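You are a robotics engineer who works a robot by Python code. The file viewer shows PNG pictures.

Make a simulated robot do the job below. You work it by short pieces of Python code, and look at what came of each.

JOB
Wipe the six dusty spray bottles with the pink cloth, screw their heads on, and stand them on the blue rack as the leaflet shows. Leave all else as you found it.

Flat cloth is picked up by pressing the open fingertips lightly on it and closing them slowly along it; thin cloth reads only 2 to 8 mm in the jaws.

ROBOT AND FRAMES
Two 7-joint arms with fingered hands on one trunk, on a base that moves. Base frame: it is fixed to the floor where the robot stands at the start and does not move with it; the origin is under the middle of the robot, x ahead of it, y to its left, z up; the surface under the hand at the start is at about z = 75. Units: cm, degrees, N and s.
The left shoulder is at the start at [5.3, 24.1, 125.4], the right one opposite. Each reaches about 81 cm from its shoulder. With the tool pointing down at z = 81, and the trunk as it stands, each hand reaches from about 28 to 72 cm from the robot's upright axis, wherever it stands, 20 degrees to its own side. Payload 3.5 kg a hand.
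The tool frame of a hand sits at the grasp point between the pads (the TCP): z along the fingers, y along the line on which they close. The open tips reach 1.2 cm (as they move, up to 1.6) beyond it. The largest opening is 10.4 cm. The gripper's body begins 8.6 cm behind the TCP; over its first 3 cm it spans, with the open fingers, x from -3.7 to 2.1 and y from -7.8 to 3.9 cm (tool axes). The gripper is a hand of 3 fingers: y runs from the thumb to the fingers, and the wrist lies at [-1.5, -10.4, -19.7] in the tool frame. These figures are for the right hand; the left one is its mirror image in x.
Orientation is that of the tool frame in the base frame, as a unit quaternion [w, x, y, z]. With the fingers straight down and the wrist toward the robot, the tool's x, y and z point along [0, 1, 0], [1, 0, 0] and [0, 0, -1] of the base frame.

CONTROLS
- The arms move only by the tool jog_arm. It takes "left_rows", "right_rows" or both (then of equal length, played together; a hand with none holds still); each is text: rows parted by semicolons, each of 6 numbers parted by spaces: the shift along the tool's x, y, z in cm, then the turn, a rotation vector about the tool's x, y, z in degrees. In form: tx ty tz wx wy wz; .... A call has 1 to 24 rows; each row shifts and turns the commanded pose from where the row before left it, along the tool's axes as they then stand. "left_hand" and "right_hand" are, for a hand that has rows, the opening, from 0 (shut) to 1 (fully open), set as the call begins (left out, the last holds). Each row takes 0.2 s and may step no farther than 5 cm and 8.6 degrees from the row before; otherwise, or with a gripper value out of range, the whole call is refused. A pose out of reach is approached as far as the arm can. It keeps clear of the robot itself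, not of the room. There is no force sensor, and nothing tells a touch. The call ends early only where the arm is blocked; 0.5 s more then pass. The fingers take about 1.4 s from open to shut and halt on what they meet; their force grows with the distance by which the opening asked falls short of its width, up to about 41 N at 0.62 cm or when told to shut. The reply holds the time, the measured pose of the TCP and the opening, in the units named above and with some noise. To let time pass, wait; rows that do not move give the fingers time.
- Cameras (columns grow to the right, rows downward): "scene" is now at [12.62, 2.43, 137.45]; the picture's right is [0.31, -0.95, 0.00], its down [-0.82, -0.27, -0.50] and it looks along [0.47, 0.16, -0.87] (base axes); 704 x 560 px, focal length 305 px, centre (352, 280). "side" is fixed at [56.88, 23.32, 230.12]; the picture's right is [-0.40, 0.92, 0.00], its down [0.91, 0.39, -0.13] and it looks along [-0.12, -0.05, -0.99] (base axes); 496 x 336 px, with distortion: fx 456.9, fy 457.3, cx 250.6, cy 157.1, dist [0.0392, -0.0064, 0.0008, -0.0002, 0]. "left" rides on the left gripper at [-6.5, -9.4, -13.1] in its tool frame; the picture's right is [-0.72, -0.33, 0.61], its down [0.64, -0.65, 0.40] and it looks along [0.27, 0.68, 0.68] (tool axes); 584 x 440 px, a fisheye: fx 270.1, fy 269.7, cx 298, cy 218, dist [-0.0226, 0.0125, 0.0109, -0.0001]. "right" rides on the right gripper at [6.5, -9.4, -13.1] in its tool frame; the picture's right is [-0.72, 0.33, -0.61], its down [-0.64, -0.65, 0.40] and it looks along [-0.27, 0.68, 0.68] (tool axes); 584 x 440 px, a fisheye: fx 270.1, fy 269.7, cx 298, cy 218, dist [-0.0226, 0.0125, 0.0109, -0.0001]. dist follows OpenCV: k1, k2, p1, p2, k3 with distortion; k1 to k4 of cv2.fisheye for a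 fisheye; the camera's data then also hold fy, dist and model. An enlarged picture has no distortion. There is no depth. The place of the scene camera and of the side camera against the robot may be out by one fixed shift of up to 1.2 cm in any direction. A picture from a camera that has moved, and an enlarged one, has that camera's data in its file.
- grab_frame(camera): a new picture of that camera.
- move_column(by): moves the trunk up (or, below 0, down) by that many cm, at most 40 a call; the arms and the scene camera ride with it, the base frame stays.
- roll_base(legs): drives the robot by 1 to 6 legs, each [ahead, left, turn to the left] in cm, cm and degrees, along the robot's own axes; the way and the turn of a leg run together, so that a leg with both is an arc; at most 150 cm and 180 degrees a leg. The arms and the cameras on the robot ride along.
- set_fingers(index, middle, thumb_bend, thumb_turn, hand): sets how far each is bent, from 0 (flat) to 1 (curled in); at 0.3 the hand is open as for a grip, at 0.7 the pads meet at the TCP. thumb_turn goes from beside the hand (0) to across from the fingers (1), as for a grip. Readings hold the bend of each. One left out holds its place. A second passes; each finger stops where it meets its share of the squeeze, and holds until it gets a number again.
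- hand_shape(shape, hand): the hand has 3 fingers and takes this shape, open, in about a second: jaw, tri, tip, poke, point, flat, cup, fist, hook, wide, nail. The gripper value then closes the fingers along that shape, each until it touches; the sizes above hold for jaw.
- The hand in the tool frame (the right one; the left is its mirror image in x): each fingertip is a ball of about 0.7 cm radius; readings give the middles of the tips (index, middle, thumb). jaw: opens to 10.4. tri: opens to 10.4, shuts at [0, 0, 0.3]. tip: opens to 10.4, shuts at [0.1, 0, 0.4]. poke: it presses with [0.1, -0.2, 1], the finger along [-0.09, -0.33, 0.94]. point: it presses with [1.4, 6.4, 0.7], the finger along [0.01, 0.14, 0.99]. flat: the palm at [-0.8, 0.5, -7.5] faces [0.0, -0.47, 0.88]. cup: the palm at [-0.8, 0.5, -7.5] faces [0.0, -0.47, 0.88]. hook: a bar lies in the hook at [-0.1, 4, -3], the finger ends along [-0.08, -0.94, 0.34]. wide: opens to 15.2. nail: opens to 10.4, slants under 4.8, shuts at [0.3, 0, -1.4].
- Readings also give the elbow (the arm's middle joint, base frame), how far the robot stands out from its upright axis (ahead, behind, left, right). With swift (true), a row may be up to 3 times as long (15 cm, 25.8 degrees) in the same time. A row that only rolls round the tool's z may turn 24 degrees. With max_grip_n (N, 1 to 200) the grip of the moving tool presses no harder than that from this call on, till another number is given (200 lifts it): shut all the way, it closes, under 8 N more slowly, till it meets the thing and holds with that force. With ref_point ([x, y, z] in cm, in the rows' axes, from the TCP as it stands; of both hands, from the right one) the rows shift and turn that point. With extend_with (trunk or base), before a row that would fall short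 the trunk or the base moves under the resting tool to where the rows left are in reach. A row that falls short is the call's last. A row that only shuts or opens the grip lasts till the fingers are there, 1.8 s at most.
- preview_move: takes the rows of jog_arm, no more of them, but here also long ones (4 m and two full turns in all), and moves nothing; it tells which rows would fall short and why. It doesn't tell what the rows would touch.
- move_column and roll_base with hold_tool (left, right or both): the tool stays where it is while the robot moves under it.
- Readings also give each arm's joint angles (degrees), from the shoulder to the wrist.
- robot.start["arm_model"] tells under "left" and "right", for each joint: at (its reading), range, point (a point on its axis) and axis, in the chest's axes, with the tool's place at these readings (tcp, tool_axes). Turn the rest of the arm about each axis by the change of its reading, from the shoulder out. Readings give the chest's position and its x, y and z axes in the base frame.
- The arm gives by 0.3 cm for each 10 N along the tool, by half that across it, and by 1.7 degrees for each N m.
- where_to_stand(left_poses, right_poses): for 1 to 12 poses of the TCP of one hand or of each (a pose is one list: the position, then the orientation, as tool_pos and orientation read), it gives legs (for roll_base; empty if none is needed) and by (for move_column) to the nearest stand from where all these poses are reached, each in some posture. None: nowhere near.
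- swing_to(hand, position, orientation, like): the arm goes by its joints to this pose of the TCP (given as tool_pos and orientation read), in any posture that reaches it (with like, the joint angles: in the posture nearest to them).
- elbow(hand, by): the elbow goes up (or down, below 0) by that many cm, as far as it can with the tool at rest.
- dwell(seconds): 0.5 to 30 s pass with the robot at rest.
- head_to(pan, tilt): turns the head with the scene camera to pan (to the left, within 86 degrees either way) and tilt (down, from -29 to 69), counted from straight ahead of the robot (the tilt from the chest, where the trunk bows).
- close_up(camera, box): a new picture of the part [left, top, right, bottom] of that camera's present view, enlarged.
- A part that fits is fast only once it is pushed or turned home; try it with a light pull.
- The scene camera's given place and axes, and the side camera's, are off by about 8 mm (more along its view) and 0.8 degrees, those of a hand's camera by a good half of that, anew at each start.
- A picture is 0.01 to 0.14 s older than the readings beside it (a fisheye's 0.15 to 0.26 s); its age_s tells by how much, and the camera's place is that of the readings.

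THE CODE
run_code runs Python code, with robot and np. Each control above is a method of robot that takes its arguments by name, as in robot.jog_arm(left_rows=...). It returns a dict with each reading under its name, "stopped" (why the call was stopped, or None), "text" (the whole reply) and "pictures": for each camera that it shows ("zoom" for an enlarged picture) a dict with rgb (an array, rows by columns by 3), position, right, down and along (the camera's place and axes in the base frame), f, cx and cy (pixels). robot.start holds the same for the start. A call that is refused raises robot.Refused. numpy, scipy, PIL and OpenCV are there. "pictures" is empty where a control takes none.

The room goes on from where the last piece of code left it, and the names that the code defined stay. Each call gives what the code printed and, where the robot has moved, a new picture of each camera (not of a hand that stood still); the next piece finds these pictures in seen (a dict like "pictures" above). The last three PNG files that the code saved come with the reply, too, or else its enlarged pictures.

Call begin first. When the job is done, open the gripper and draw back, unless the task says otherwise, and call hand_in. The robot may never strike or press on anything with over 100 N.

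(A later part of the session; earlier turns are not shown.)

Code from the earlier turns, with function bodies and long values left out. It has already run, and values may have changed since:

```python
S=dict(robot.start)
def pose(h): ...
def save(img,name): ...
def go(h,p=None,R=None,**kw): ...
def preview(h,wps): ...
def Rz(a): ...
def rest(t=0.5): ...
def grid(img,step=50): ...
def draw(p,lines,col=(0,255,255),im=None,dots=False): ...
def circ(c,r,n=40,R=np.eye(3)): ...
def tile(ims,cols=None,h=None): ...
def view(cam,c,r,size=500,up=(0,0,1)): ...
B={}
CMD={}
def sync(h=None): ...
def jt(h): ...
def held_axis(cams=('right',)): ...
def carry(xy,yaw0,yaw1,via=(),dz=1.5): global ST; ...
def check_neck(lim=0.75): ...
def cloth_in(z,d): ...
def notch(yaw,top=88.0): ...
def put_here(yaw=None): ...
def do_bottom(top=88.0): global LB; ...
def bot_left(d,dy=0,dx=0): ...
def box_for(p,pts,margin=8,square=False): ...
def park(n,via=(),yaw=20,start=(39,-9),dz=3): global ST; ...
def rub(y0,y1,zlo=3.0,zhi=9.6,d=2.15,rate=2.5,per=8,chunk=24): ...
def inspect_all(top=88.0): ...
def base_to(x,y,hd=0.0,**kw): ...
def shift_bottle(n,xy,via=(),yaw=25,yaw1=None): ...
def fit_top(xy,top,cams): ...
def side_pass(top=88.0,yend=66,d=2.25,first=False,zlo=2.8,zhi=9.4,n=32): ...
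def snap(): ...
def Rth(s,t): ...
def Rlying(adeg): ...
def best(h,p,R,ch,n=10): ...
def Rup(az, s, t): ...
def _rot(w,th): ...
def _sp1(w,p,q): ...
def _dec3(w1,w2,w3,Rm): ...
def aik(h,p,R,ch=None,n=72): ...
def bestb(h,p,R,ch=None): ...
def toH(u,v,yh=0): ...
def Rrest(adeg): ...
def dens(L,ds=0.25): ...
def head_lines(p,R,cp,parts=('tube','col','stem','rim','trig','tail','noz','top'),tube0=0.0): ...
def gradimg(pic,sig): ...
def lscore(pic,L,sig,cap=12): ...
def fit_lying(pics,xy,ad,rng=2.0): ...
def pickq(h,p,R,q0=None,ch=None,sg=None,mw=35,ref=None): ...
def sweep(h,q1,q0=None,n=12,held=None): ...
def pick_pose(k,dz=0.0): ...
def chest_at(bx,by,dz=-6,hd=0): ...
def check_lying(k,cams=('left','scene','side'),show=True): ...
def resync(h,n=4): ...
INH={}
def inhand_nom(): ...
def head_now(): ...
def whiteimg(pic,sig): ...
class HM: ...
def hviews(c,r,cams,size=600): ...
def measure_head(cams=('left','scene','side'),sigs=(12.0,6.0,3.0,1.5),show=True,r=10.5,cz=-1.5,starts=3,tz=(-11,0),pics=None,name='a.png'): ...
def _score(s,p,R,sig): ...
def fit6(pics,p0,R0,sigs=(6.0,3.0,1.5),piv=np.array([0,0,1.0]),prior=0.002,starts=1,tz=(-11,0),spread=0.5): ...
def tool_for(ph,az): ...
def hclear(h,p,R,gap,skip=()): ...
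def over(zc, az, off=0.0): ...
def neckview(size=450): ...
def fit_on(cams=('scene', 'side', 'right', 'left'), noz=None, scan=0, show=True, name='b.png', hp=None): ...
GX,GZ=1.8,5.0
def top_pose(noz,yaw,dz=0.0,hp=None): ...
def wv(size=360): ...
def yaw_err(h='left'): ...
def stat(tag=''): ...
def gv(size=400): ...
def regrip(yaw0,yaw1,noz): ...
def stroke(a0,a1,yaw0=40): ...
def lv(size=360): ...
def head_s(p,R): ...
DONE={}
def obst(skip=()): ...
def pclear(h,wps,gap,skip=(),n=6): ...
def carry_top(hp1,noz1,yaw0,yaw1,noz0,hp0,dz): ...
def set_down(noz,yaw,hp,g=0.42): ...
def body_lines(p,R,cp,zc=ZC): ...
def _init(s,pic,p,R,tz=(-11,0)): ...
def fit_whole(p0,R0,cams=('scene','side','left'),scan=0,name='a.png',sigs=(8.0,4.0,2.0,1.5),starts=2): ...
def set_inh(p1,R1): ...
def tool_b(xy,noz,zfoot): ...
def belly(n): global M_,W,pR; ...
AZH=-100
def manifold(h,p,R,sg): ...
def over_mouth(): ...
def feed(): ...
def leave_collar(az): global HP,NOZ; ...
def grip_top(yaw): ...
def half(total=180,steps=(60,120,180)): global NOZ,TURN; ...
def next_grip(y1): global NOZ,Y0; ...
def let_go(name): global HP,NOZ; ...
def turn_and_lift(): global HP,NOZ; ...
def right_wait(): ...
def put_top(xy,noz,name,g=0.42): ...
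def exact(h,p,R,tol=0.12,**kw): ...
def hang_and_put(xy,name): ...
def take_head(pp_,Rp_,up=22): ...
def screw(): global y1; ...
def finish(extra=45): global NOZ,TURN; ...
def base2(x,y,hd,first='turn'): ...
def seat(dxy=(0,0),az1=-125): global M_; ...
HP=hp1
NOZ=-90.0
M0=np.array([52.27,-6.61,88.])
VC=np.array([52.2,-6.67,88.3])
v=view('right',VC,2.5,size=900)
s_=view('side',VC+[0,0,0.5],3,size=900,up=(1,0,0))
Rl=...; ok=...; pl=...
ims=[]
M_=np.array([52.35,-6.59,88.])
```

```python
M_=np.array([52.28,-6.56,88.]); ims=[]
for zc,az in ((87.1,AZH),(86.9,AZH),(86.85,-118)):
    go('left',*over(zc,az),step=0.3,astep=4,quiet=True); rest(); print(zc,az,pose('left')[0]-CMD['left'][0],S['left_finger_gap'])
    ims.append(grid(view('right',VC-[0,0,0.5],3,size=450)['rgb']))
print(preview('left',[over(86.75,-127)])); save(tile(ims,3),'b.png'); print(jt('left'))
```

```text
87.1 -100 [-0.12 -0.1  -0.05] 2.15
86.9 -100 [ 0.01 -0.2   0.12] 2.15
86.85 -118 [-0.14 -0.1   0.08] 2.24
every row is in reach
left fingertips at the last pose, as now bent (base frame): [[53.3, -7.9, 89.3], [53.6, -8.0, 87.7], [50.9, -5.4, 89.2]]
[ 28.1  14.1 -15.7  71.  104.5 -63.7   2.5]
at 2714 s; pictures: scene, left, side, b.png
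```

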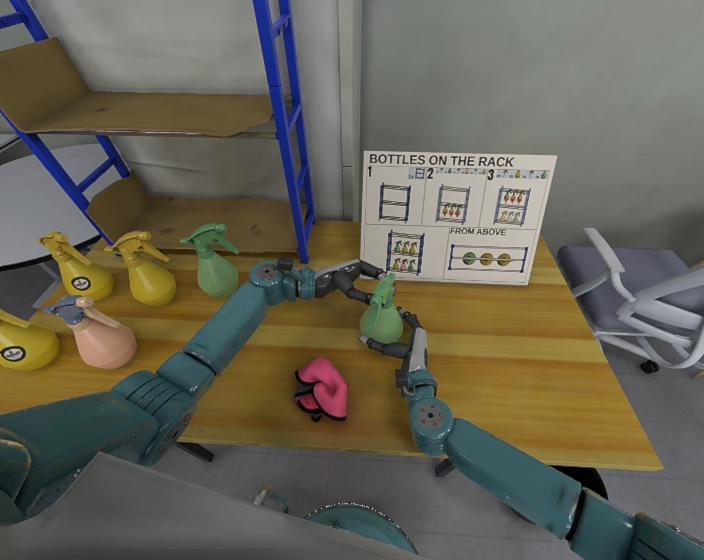

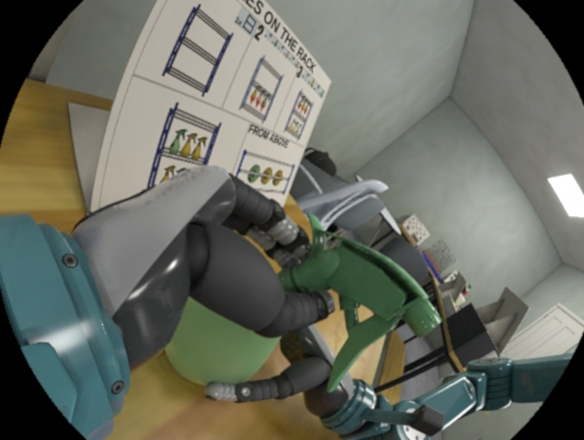

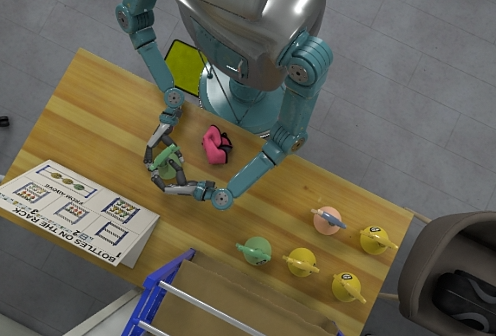

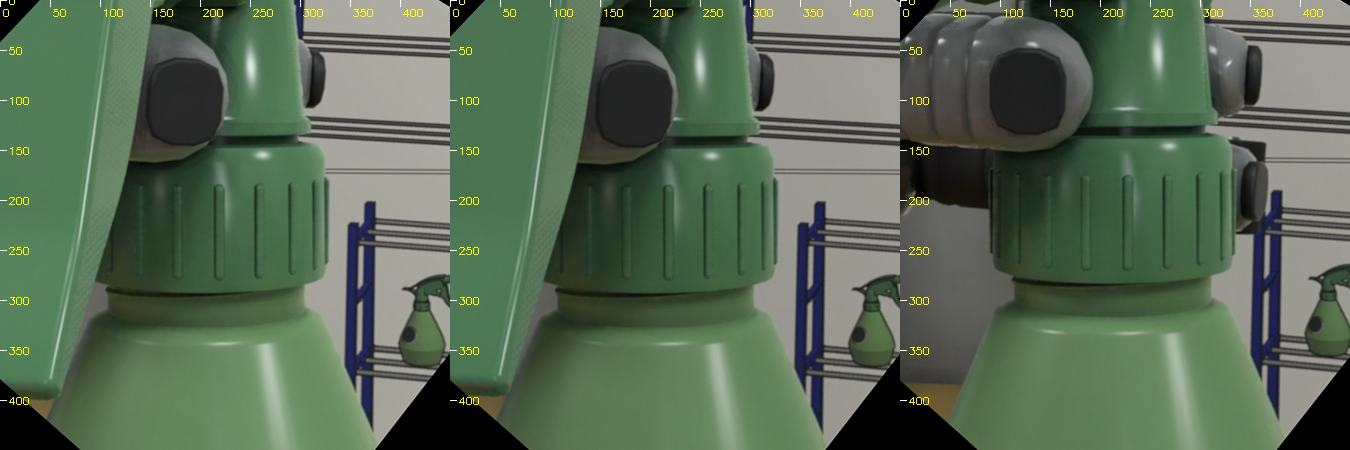

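```python
leave_collar(-127); TURN=170-NOZ; Y0=NOZ-90; print(NOZ,HP,TURN,Y0)
```

```text
head at [52.2  -6.61 86.96] noz 145.3 axis [ 0.03 -0.02  1.  ] score 0.43
[ 17.1  31.9  -9.  114.6  90.8 -45.3  44.9]
145.3332224089218 [52.2  -6.61 86.97] 24.666777591078187 55.33322240892181
at 2720 s; pictures: scene, left, side, a.png
```

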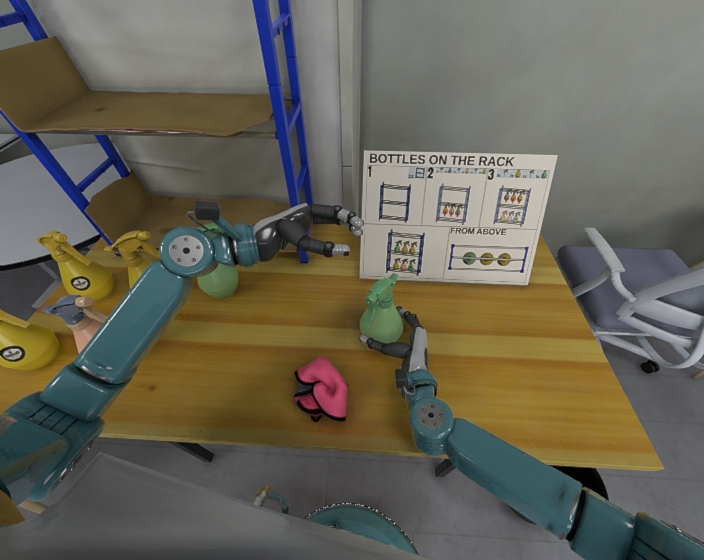

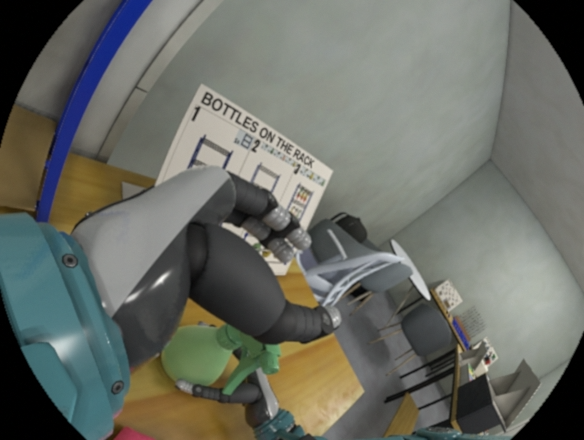

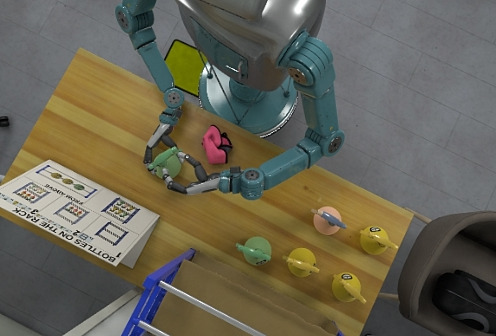

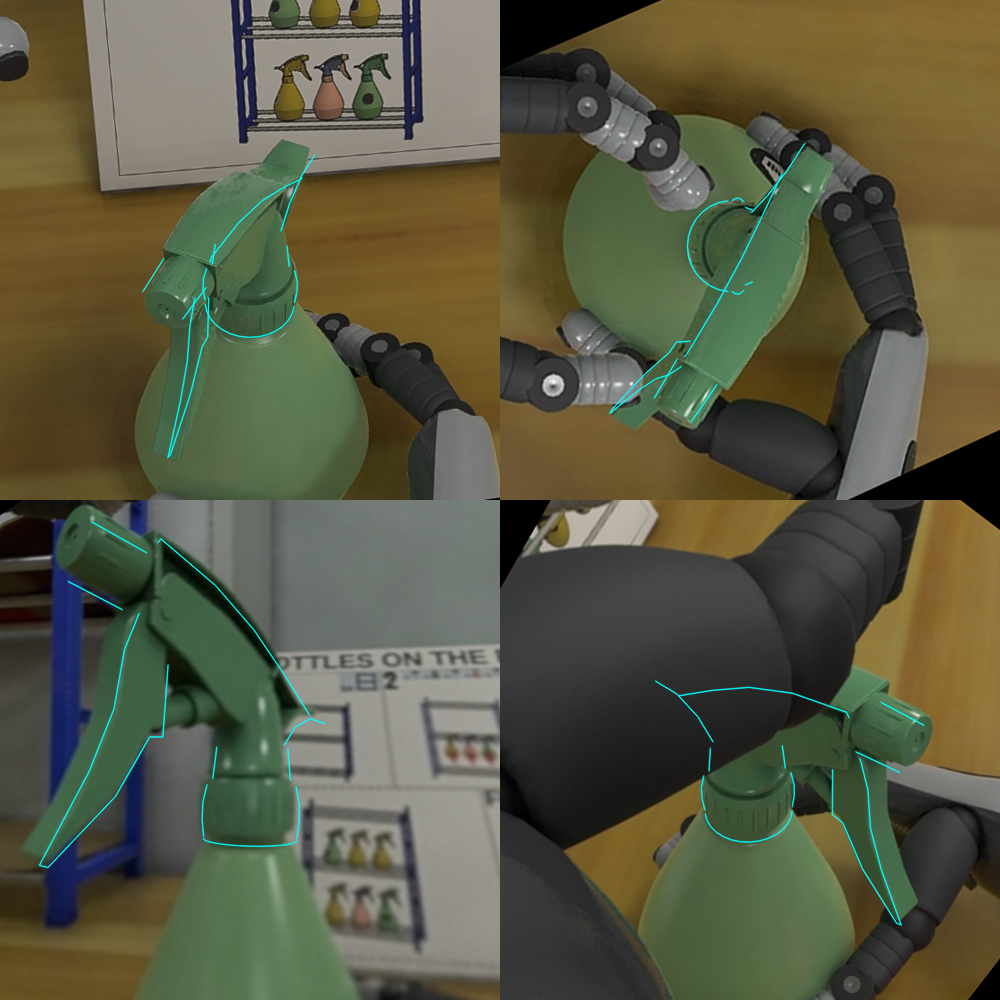

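```python
sync('left')
t=preview('left',[top_pose(NOZ,-20,10),top_pose(NOZ,10,7),top_pose(NOZ,Y0,4.5),top_pose(NOZ,Y0,0)]+[top_pose(NOZ-a,Y0-a,0) for a in (45,90,135,190)]); print(t)
if t.startswith('every row'): screw()
```

```text
every row is in reach
left fingertips at the last pose, as now bent (base frame): [[50.9, -9.6, 91.9], [52.0, -10.8, 91.9], [55.7, -5.6, 92.0]]
[  99.4    3.7  -97.6   87.5   75.1 -115.4  151.1]
grip dp [-0.   -0.1   0.05] drot [-0.36 -0.01 -0.14] gap 0.78 [-0.07  1.23  1.18  1.11  0.06 -1.2 ] | R [52.34 -6.43 79.09] 8.4
65 dp [ 0.   -0.08 -0.03] drot [ 0.06 -0.25 -0.15] gap 0.69 [-0.62  1.04  1.15  1.1   0.1  -1.27] | R [52.31 -6.46 79.08] 8.39
130 dp [-0.25  0.01 -0.05] drot [-0.44 -0.17  0.18] gap 0.68 [-0.87  1.11  1.11  1.1  -0.02 -1.4 ] | R [52.28 -6.43 79.1 ] 8.34
190 dp [-0.11  0.07 -0.05] drot [-0.42  0.17 -0.11] gap 0.66 [-0.46  1.08  1.05  0.98 -0.12 -1.25] | R [52.29 -6.49 79.06] 8.33
turned 214.6667775910782
head at [52.24 -6.73 86.66] noz -40.7 axis [ 0.02 -0.01  1.  ] score 0.4
grip dp [-0.12  0.07 -0.25] drot [ 0.11 -0.04  0.11] gap 1.17 [-0.62  1.32  1.06  1.17 -0.1  -1.22] | R [52.34 -6.49 79.07] 8.6
65 dp [-0.12  0.09 -0.19] drot [-0.28 -0.2  -0.12] gap 1.17 [-0.62  1.32  1.06  1.17 -0.1  -1.22] | R [52.44 -6.63 79.14] 8.59
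130 dp [ 0.02  0.03 -0.18] drot [-0.35  0.1   0.17] gap 1.17 [-0.62  1.32  1.06  1.17 -0.1  -1.22] | R [52.32 -6.51 79.18] 8.59
187 dp [-0.01 -0.22 -0.21] drot [-0.41  0.2   0.12] gap 1.18 [-0.71  1.26  0.94  1.19 -0.1  -1.22] | R [52.33 -6.49 79.15] 8.56
turned 401.6667775910782
head at [52.32 -6.78 86.51] noz -227.0 axis [-0.02 -0.    1.  ] score 0.4
grip dp [-0.07  0.02 -0.16] drot [-0.31 -0.11  0.07] gap 0.84 [-0.82  1.04  1.2   0.97 -0.03 -1.51] | R [52.28 -6.46 79.07] 8.47
69.1666112044609 dp [ 0.01  0.05 -0.21] drot [-0.14 -0.21 -0.09] gap 0.83 [-0.82  1.04  1.21  0.84 -0.11 -1.55] | R [52.28 -6.44 79.07] 8.64
123.33322240892181 dp [-0.03  0.09 -0.28] drot [-0.35  0.1   0.16] gap 0.81 [-0.57  0.98  1.21  0.82 -0.24 -1.54] | R [52.26 -6.43 79.03] 8.64
138.3332224089218 dp [ 0.06 -0.05 -0.26] drot [-0.1   0.12  0.24] gap 0.73 [-0.54  1.05  0.95  0.75 -0.29 -1.49] | R [52.28 -6.5  79.05] 8.71
147.3332224089218 dp [ 0.07  0.26 -0.21] drot [-0.13 -0.09  0.36] gap 0.73 [-0.54  1.05  1.07  0.52 -0.35 -1.52] | R [52.32 -6.53 79.06] 8.6
156.3332224089218 dp [ 0.02  0.07 -0.06] drot [-0.25 -0.06  0.82] gap 0.75 [-0.43  1.19  1.07  0.52 -0.29 -1.56] | R [52.44 -6.52 79.06] 8.59
165.3332224089218 dp [-0.02  0.14 -0.13] drot [-0.25 -0.04  0.75] gap 0.75 [-0.43  1.19  1.07  0.52 -0.38 -1.26] | R [52.45 -6.52 79.07] 8.66
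174.3332224089218 dp [-0.08  0.06 -0.15] drot [-0.11  0.04  1.08] gap 0.76 [-0.36  1.27  1.13  0.58 -0.49 -1.44] | R [52.42 -6.55 79.1 ] 8.67
hand turned to 576.0
at 2782 s; pictures: scene, left, side, a.png, b.png
```

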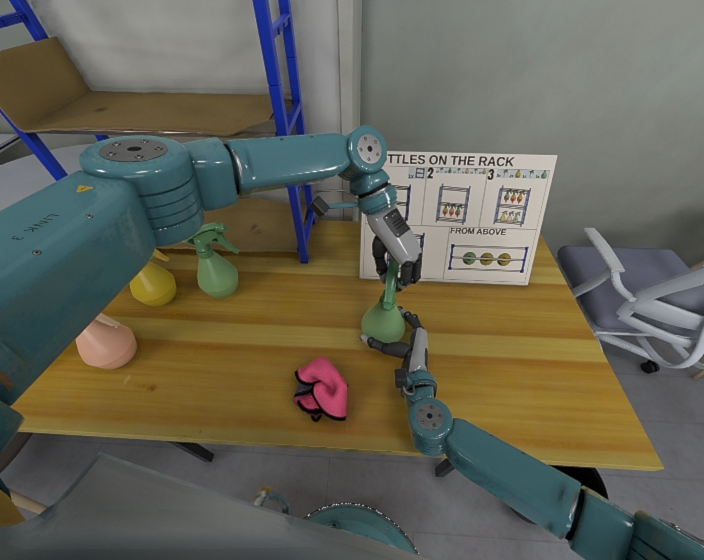

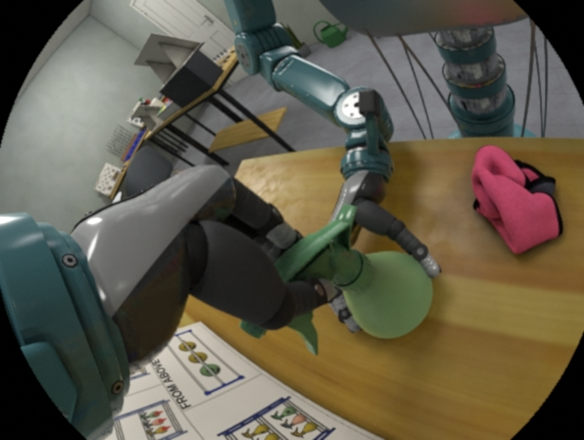

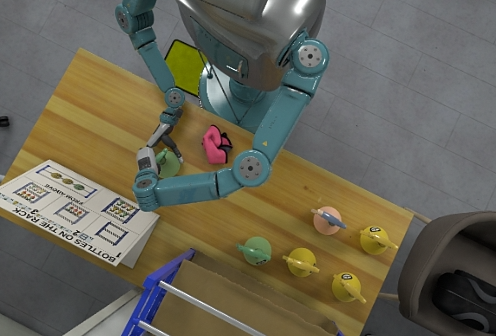

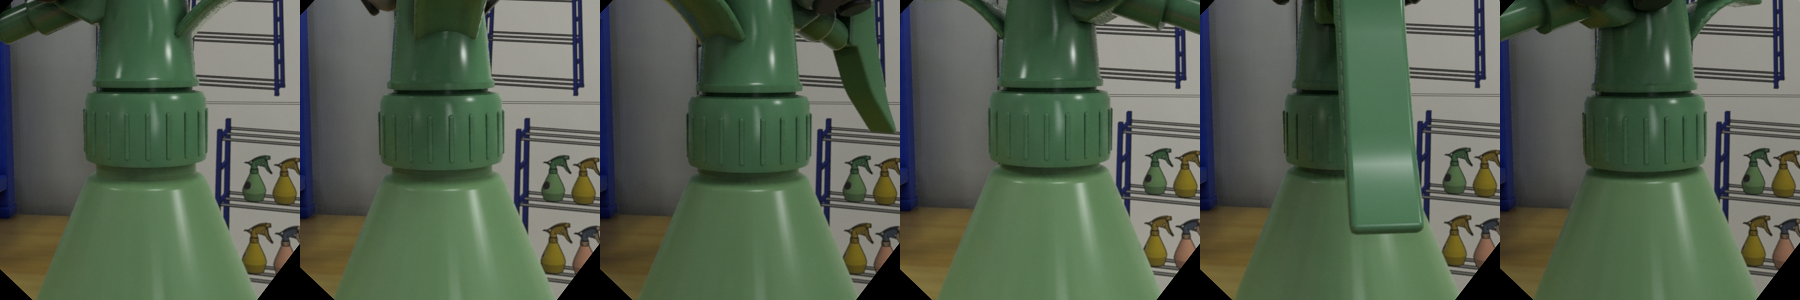

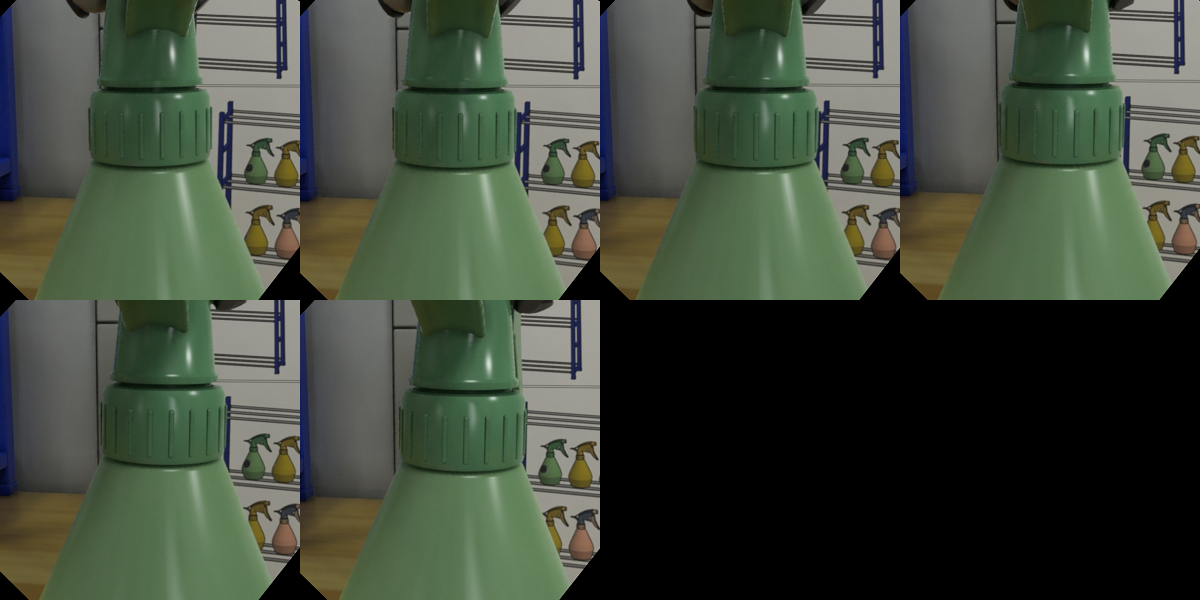

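```python
let_go('G2'); sync('left'); print(NOZ,HP)
```

```text
collar [51.99 -6.66 86.74] foot [52.06 -6.66 75.24] noz -8.9 tilt [-0.36  0.01] score 0.59
-8.905231358257254 [52.01 -6.66 86.5 ]
at 2792 s; pictures: scene, right, left, side, a.png, b.png
```

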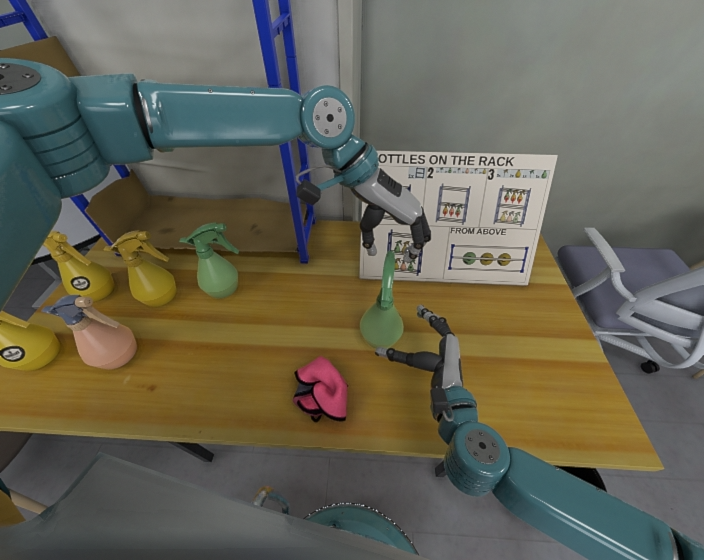

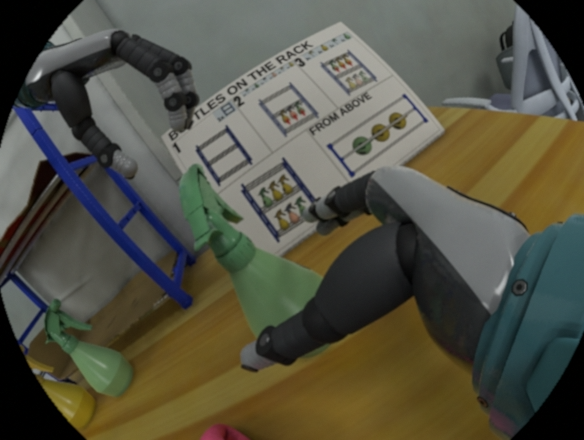

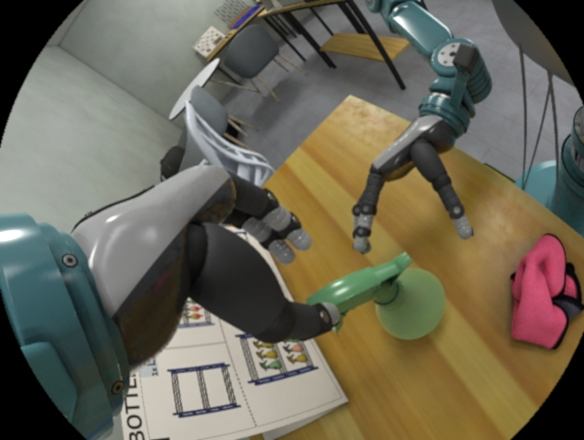

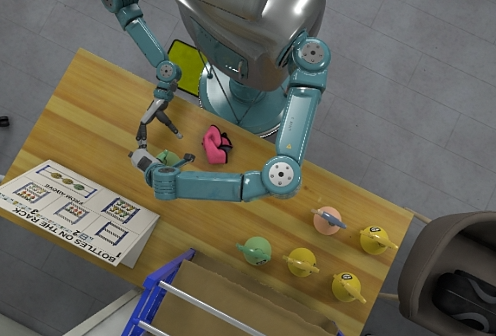

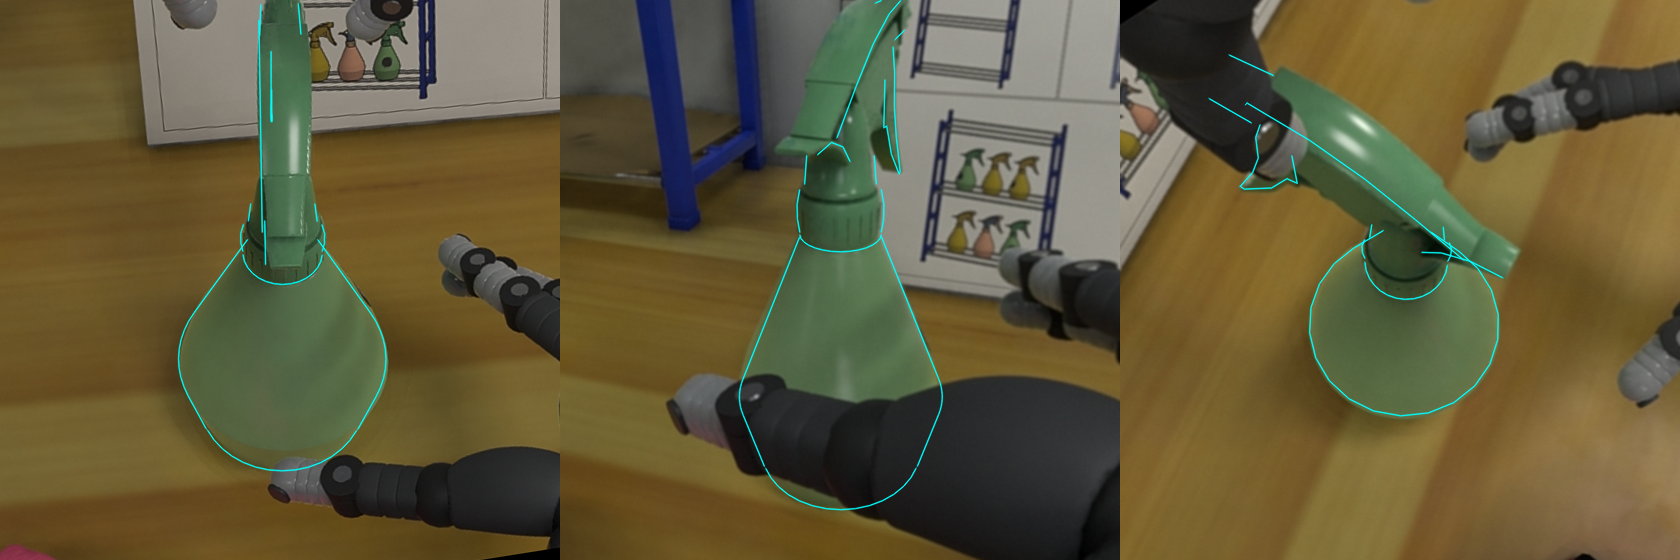

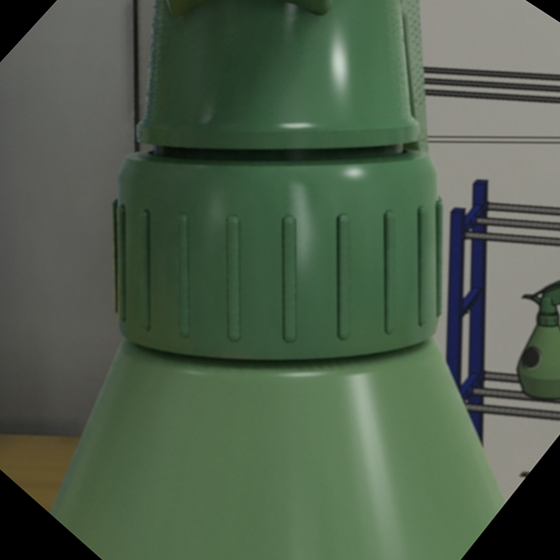

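```python
y=turn_and_lift(); print(y,NOZ,HP)
hp1=np.array([55,6,86.5]); n1=-120
carry_top(hp1,n1,y,n1+90,NOZ,HP,6)
rest(1.0); pl,Rl=pose('left'); p1,R1,a=fit_whole(pl-Rz(n1)[:,0]*GX+[0,0,-GZ-0.1],Rz(n1),scan=21,name='b.png',starts=3)
```

```text
grip dp [ 0.07  0.19 -0.06] drot [-0.21  0.25 -0.16] gap 0.86 [-0.81  1.12  1.17  1.18 -0.03 -1.32] | R [46.6  -9.6  85.95] 9.92
collar [53.44 -2.92 86.77] foot [53.6  -2.94 75.27] noz -56.6 tilt [-0.82  0.09] score 0.66
grip dp [ 0.15  0.1  -0.01] drot [0.05 0.1  0.11] gap 0.9 [-0.7   1.44  1.07  1.23 -0.08 -1.07] | R [46.6  -9.6  85.95] 9.92
33.43194822002071 -56.56805177997929 [53.48 -2.92 86.5 ]
collar [54.82  5.83 92.69] foot [55.05  5.72 81.19] noz -119.5 tilt [-1.16  0.55] score 0.65
at 2821 s; pictures: scene, left, side, b.png
```

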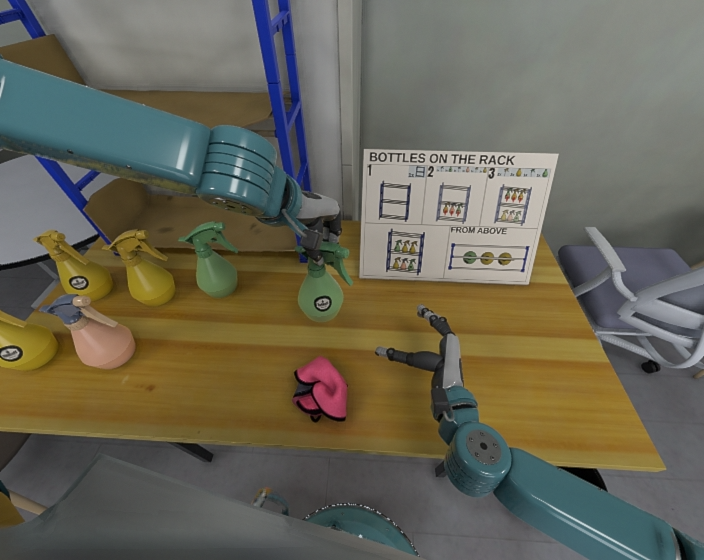

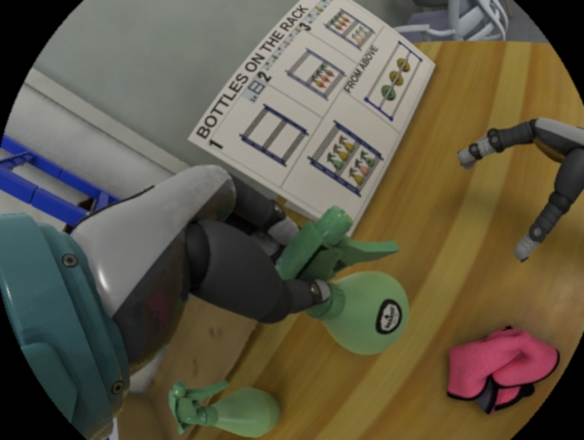

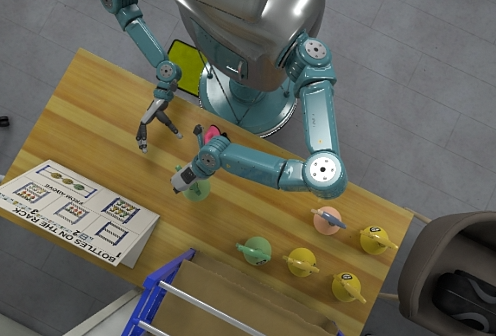

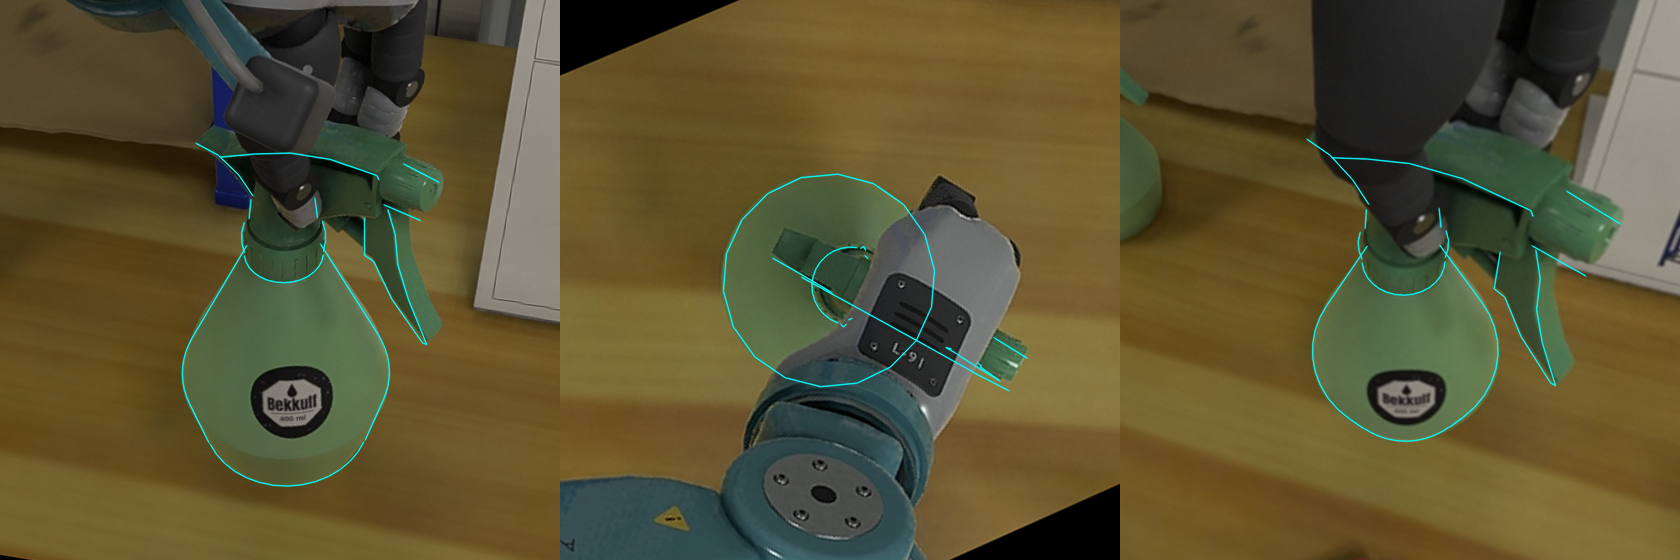

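```python
set_inh(p1,R1); put_top((55,6),-120,'G2'); right_wait()
pl,Rl=CMD['left']; go('left',(45,14,108),Rl,quiet=True); rest(); print(jt('left'),B['G2'],DONE['G2'])
```

```text
down [-0.09  0.1   0.04]
collar [55.24  6.6  86.73] foot [55.36  6.57 75.23] noz -116.2 tilt [-0.62  0.15] score 0.61
swing right [ 76.8  54.6 -62.5 114.9  75.5 -67.6  12.3] err [-0.01 -0.02  0.06] 0.2 None
NOTE: ['left hand out of reach, approached as far as the arm can: row 5 (row 5: joint 4 at its end (1 is at the shoulder); short by 0.6 cm and 0.0 degrees)']
Traceback (most recent call last):
  File "code221", line 2, in <module>
    pl,Rl=CMD['left']; go('left',(45,14,108),Rl,quiet=True); rest(); print(jt('left'),B['G2'],DONE['G2'])
                       ~~^^^^^^^^^^^^^^^^^^^^^^^^^^^^^^^^^^
  File "code4", line 42, in go
    def go(h,p=None,R=None,**kw): return path(h,[(p,R)],**kw)
                                         ~~~~^^^^^^^^^^^^^^^^
  File "code4", line 38, in path
    r=jog(**{h:rows,('lh' if h=='left' else 'rh'):grip},**kw)
  File "code64", line 12, in jog
    if halt: raise Halt(sh[0])
             ^^^^^^^^^^^^^^^^^
Halt: left hand out of reach, approached as far as the arm can: row 5 (row 5: joint 4 at its end (1 is at the shoulder); short by 0.6 cm and 0.0 degrees)
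at 2835 s; pictures: scene, right, left, side, a.png
```

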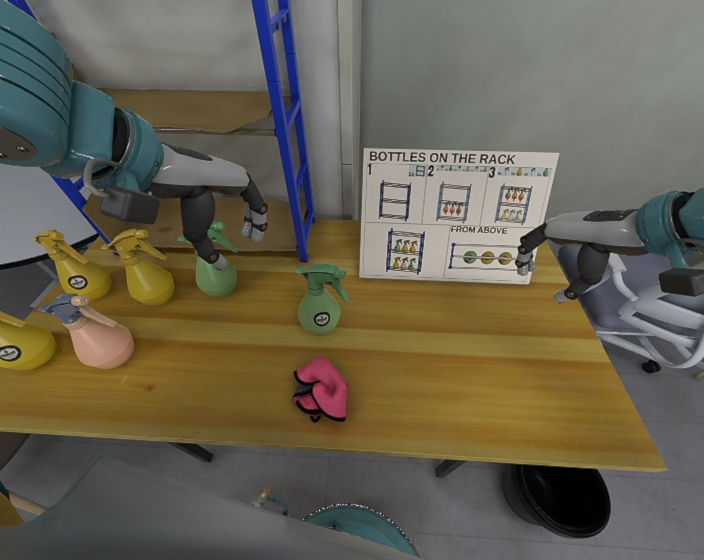

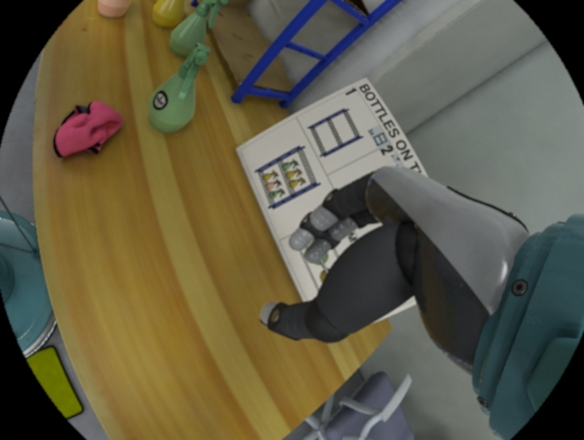

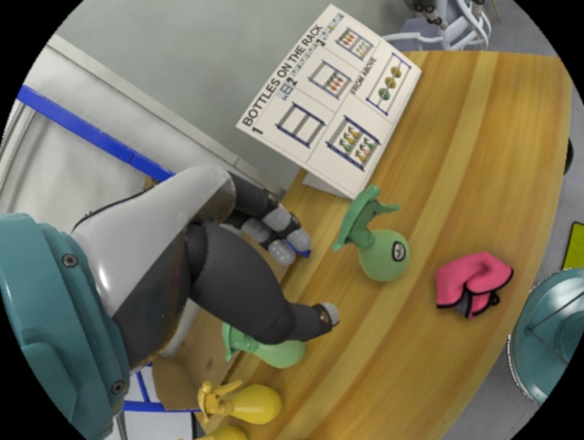

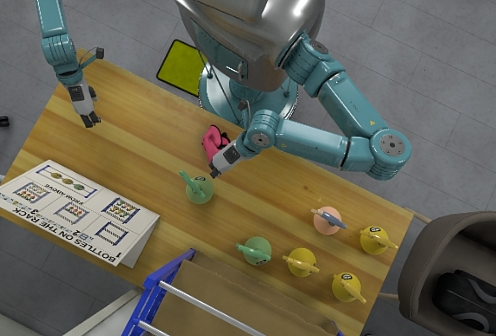

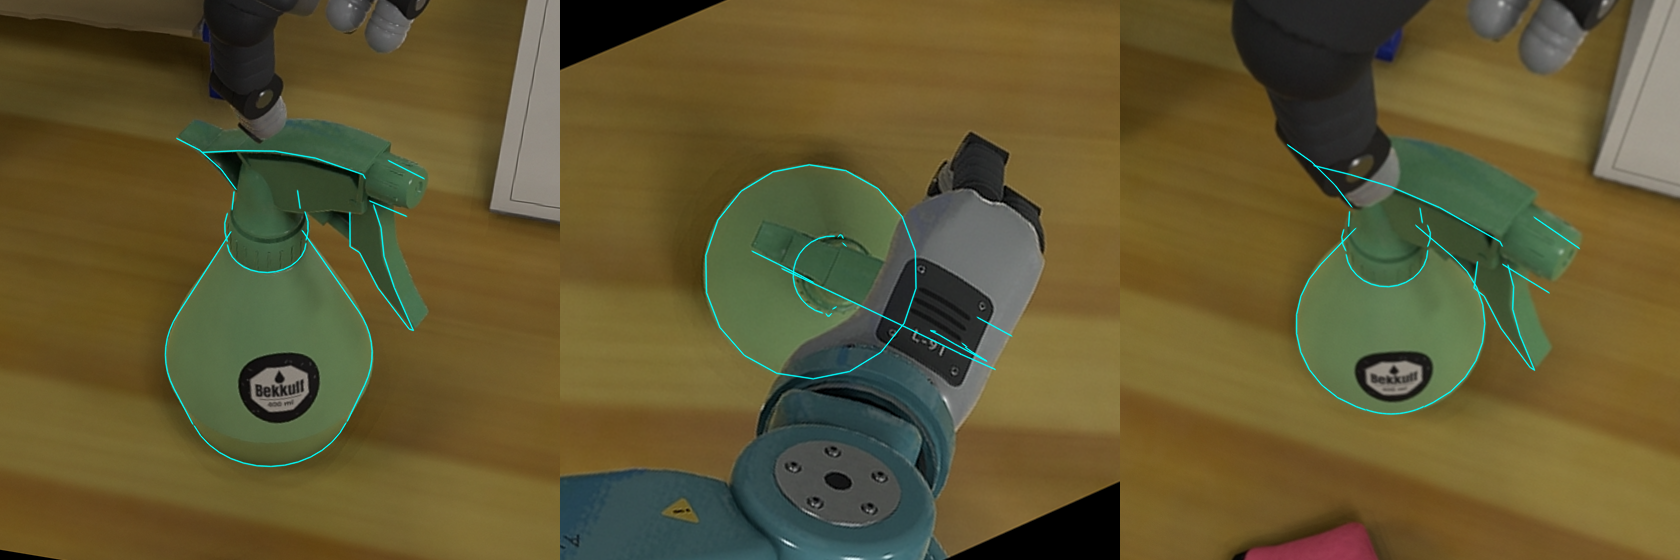

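```python
sync('left'); INH['p'],INH['R']=inhand_nom(); print(INH, jt('left'), pose('left'))
RF=tool_for([0,0,0],0)[1]; print(RF)
for p in [(52,26,104),(55,30,104),(60,30,106)]:
    print(p,bestb('left',p,RF))
print({k:(v['limits'] if 'limits' in v else None) for k,v in {}.items()}, [j['range'] for j in robot.start['arm_model']['left']['joints']] if 'joints' in robot.start['arm_model']['left'] else robot.start['arm_model']['left'].keys())
v=view('scene',(71,-25,86),24,size=1300); save(v['rgb'],'a.png')
```

```text
{'p': array([1.6, 0. , 0.2]), 'R': array([[-0.,  0., -1.],
       [-1.,  0.,  0.],
       [ 0.,  1., -0.]])} [ 146.5   70.4 -118.7  144.    82.1  -68.8   60.4] (array([ 45.45,  13.8 , 107.86]), array([[ 0.5 ,  0.86, -0.01],
       [ 0.86, -0.5 ,  0.02],
       [ 0.01, -0.02, -1.  ]]))
[[ 0. -0.  1.]
 [ 0.  1.  0.]
 [-1.  0.  0.]]
(52, 26, 104) {-1: (1, [-11, -19, 0, 142, -74, -43, 134]), 1: (1, [-11, -19, 0, 142, 105, 43, -45])}
(55, 30, 104) {-1: (4, [-5, -9, 8, 139, -61, -48, 131]), 1: (4, [-6, -5, 6, 139, 117, 52, -45])}
(60, 30, 106) {-1: (11, [7, -9, 11, 132, -56, -49, 123]), 1: (11, [5, 21, -4, 132, 125, 76, -36])}
{} dict_keys(['at', 'range', 'point', 'axis', 'slides', 'tcp', 'tool_axes'])
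at 2835 s; pictures: a.png
```

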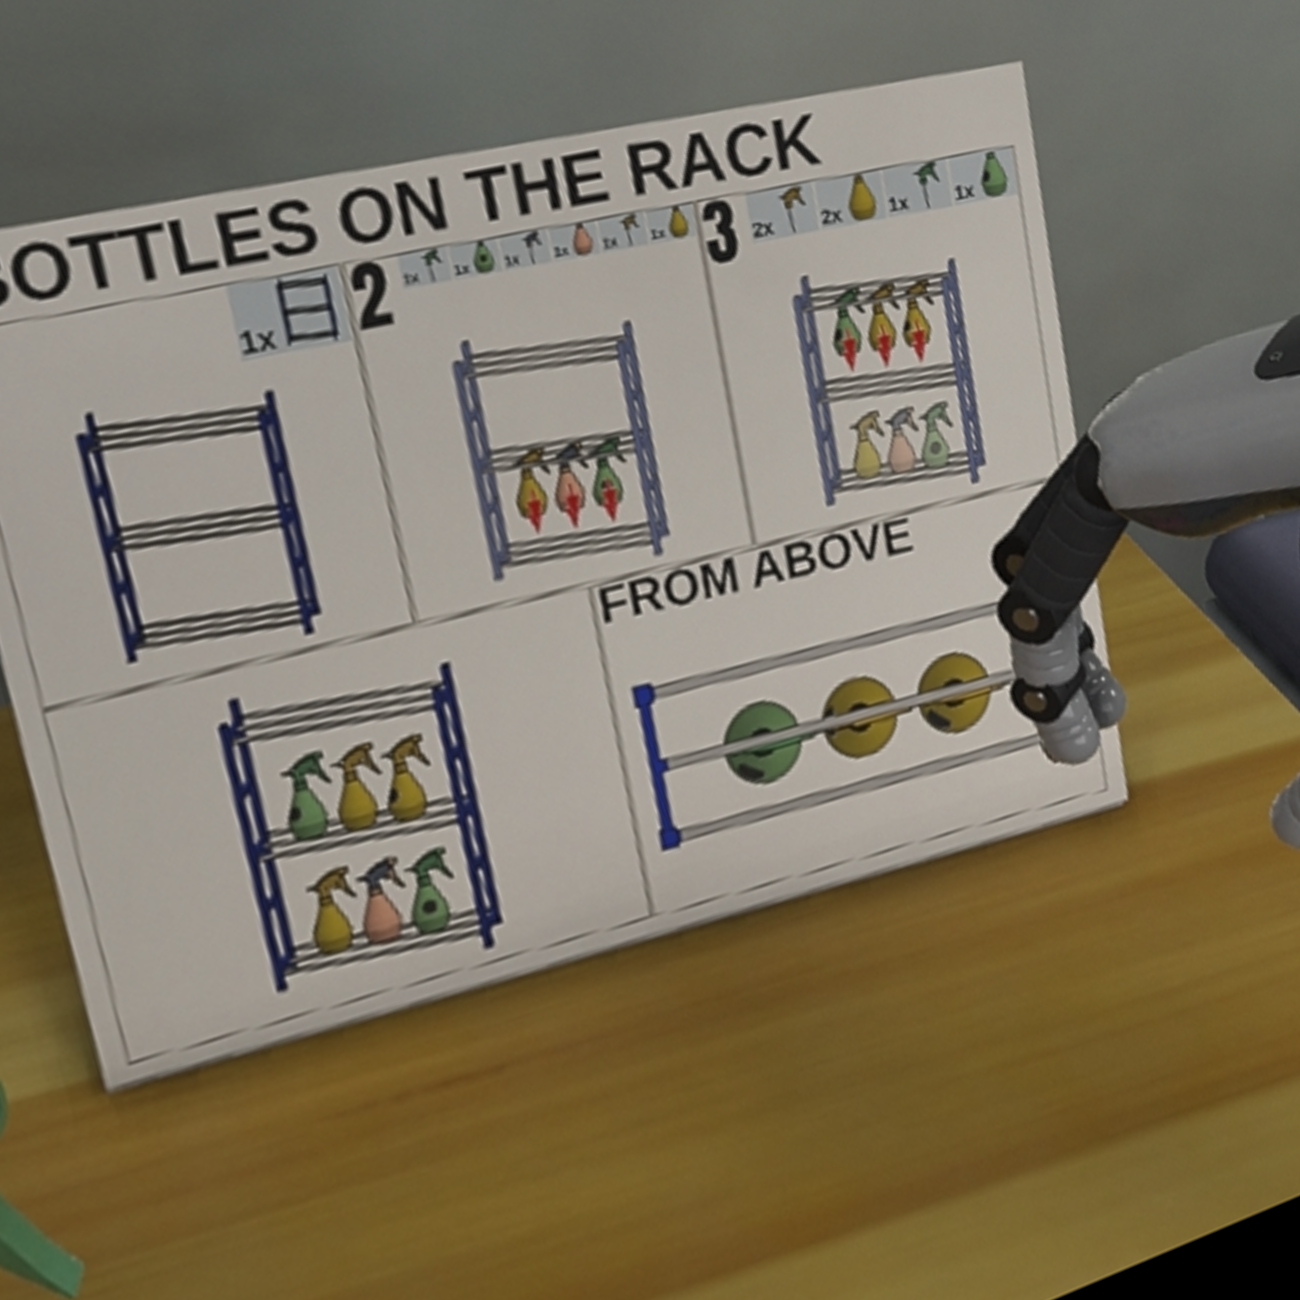

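```python
print(robot.start['arm_model']['left']['range'])
for p in [(58,28,108),(56,20,110)]:
  for sg in (-1,1):
    q,m=pickq('left',p,RF,sg=sg,ref=[10,20,0,130,110,70,-40] if sg>0 else [10,20,0,130,-60,-60,120]); print(p,sg,q,m)
    if q is not None: print(np.round(sweep('left',q)).astype(int).tolist())
# reach for rack poses from several stands
for (bx,by,dz) in [(3,12,-6),(3,12,-12),(3,20,-12),(3,2,-12),(3,12,-18)]:
    ch=chest_at(bx,by,dz,0); print('stand',bx,by,dz)
    for p in [(66,31.7,88),(48,49,88),(63.5,46,88),(83.5,24.5,92),(83.5,36.5,92),(83.5,48.5,92)]:
        print('  ',p,bestb('left',p,RF,ch))
```

```text
[[-66.0, 170.0], [-23.0, 147.0], [-147.0, 147.0], [2.0, 144.0], [-164.0, 164.0], [-115.0, 115.0], [-172.0, 172.0]]
(58, 28, 108) -1 [  5.42   4.34  -1.27 138.12 -59.78 -67.93 129.98] 5.882749091623168
[[45, 14, 108, 107], [48, 10, 108, 107], [49, 5, 109, 107], [49, 0, 111, 108], [49, -5, 113, 110], [48, -9, 116, 113], [48, -10, 120, 116], [50, -9, 123, 116], [53, -6, 125, 115], [57, 0, 124, 113], [60, 9, 121, 110], [61, 18, 115, 106], [58, 28, 108, 102]]
(58, 28, 108) 1 [  5.88  12.43  -5.24 138.12 121.27  75.36 -45.38] 5.882749091623168
[[45, 14, 108, 107], [42, 7, 107, 106], [38, 1, 108, 107], [33, -4, 110, 108], [29, -8, 115, 112], [26, -10, 121, 117], [27, -10, 127, 116], [31, -8, 133, 115], [37, -3, 137, 114], [46, 3, 136, 112], [54, 10, 130, 109], [58, 19, 120, 106], [58, 28, 108, 102]]
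(56, 20, 110) -1 [ 10.14  -3.25 -17.67 137.16 -75.62 -75.38 127.54] 6.8367758318813685
[[45, 14, 108, 107], [48, 11, 108, 106], [50, 6, 108, 107], [50, 0, 109, 107], [49, -5, 111, 108], [48, -10, 114, 111], [47, -12, 118, 114], [48, -12, 121, 115], [50, -9, 124, 114], [53, -4, 124, 112], [57, 3, 121, 110], [58, 11, 116, 108], [56, 20, 110, 104]]
(56, 20, 110) 1 [ 11.9    1.85 -20.28 137.16 105.8   80.92 -50.94] 6.8367758318813685
[[45, 14, 108, 107], [43, 7, 107, 106], [38, 1, 107, 106], [33, -5, 109, 107], [28, -9, 113, 110], [24, -11, 119, 115], [24, -12, 126, 115], [26, -10, 132, 114], [32, -7, 136, 113], [41, -1, 137, 112], [49, 5, 132, 110], [55, 13, 123, 107], [56, 20, 110, 104]]
stand 3 12 -6
   (66, 31.7, 88) {-1: (17, [58, 15, -95, 67, -28, -97, -152]), 1: (33, [37, 10, -56, 67, 118, 81, 11])}
   (48, 49, 88) {-1: (16, [18, 53, -65, 109, -54, -95, -155]), 1: (34, [-12, 26, -16, 109, 103, 60, 8])}
   (63.5, 46, 88) {-1: (24, [56, 38, -93, 82, -31, -90, -147]), 1: (48, [22, 25, -36, 82, 115, 65, 9])}
   (83.5, 24.5, 92) {-1: None, 1: None}
   (83.5, 36.5, 92) {-1: None, 1: None}
   (83.5, 48.5, 92) {-1: None, 1: None}
stand 3 12 -12
   (66, 31.7, 88) {-1: (11, [64, 20, -94, 80, -24, -103, -159]), 1: (33, [34, 10, -46, 80, 116, 79, -3])}
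   (48, 49, 88) {-1: (13, [-14, -6, 9, 122, -72, -27, 158]), 1: (21, [-15, 19, -6, 122, 109, 53, -8])}
   (63.5, 46, 88) {-1: (19, [66, 44, -100, 94, -24, -95, -151]), 1: (44, [19, 21, -24, 94, 117, 61, -6])}
   (83.5, 24.5, 92) {-1: None, 1: None}
   (83.5, 36.5, 92) {-1: None, 1: None}
   (83.5, 48.5, 92) {-1: None, 1: None}
stand 3 20 -12
   (66, 31.7, 88) {-1: (9, [62, 6, -92, 69, -26, -104, -162]), 1: (24, [43, 2, -61, 69, 122, 90, 2])}
   (48, 49, 88) {-1: (6, [-15, -9, -4, 121, -89, -36, 165]), 1: (22, [-8, 18, -24, 121, 103, 68, -9])}
   (63.5, 46, 88) {-1: (12, [62, 32, -94, 92, -27, -102, -158]), 1: (40, [24, 17, -36, 92, 115, 73, -6])}
   (83.5, 24.5, 92) {-1: None, 1: None}
   (83.5, 36.5, 92) {-1: None, 1: None}
   (83.5, 48.5, 92) {-1: None, 1: None}
stand 3 2 -12
   (66, 31.7, 88) {-1: (17, [69, 35, -102, 87, -20, -97, -151]), 1: (43, [28, 20, -35, 87, 119, 69, -3])}
   (48, 49, 88) {-1: (25, [24, 75, -69, 117, -43, -89, -144]), 1: (26, [-17, 19, 12, 117, 119, 35, -8])}
   (63.5, 46, 88) {-1: (29, [71, 54, -107, 91, -24, -84, -142]), 1: (44, [14, 22, -6, 91, 119, 43, -8])}
   (83.5, 24.5, 92) {-1: None, 1: None}
   (83.5, 36.5, 92) {-1: None, 1: None}
   (83.5, 48.5, 92) {-1: None, 1: None}
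stand 3 12 -18
   (66, 31.7, 88) {-1: (14, [24, -8, -19, 91, -79, -59, 157]), 1: (32, [34, 9, -41, 91, 117, 80, -15])}
   (48, 49, 88) {-1: (10, [-12, -7, 9, 133, -52, -32, 133]), 1: (10, [-13, 1, 5, 133, 123, 40, -36])}
   (63.5, 46, 88) {-1: (23, [16, 4, -4, 104, -61, -47, 148]), 1: (39, [19, 19, -18, 104, 123, 61, -21])}
   (83.5, 24.5, 92) {-1: None, 1: None}
   (83.5, 36.5, 92) {-1: (19, [87, 1, -125, 28, 14, -63, -152]), 1: (24, [73, 1, -61, 28, 139, 60, 10])}
   (83.5, 48.5, 92) {-1: (22, [89, 16, -124, 36, 7, -57, -147]), 1: (34, [66, 13, -40, 36, 127, 47, 4])}
at 2835 s; pictures: none, as the robot has not moved
```

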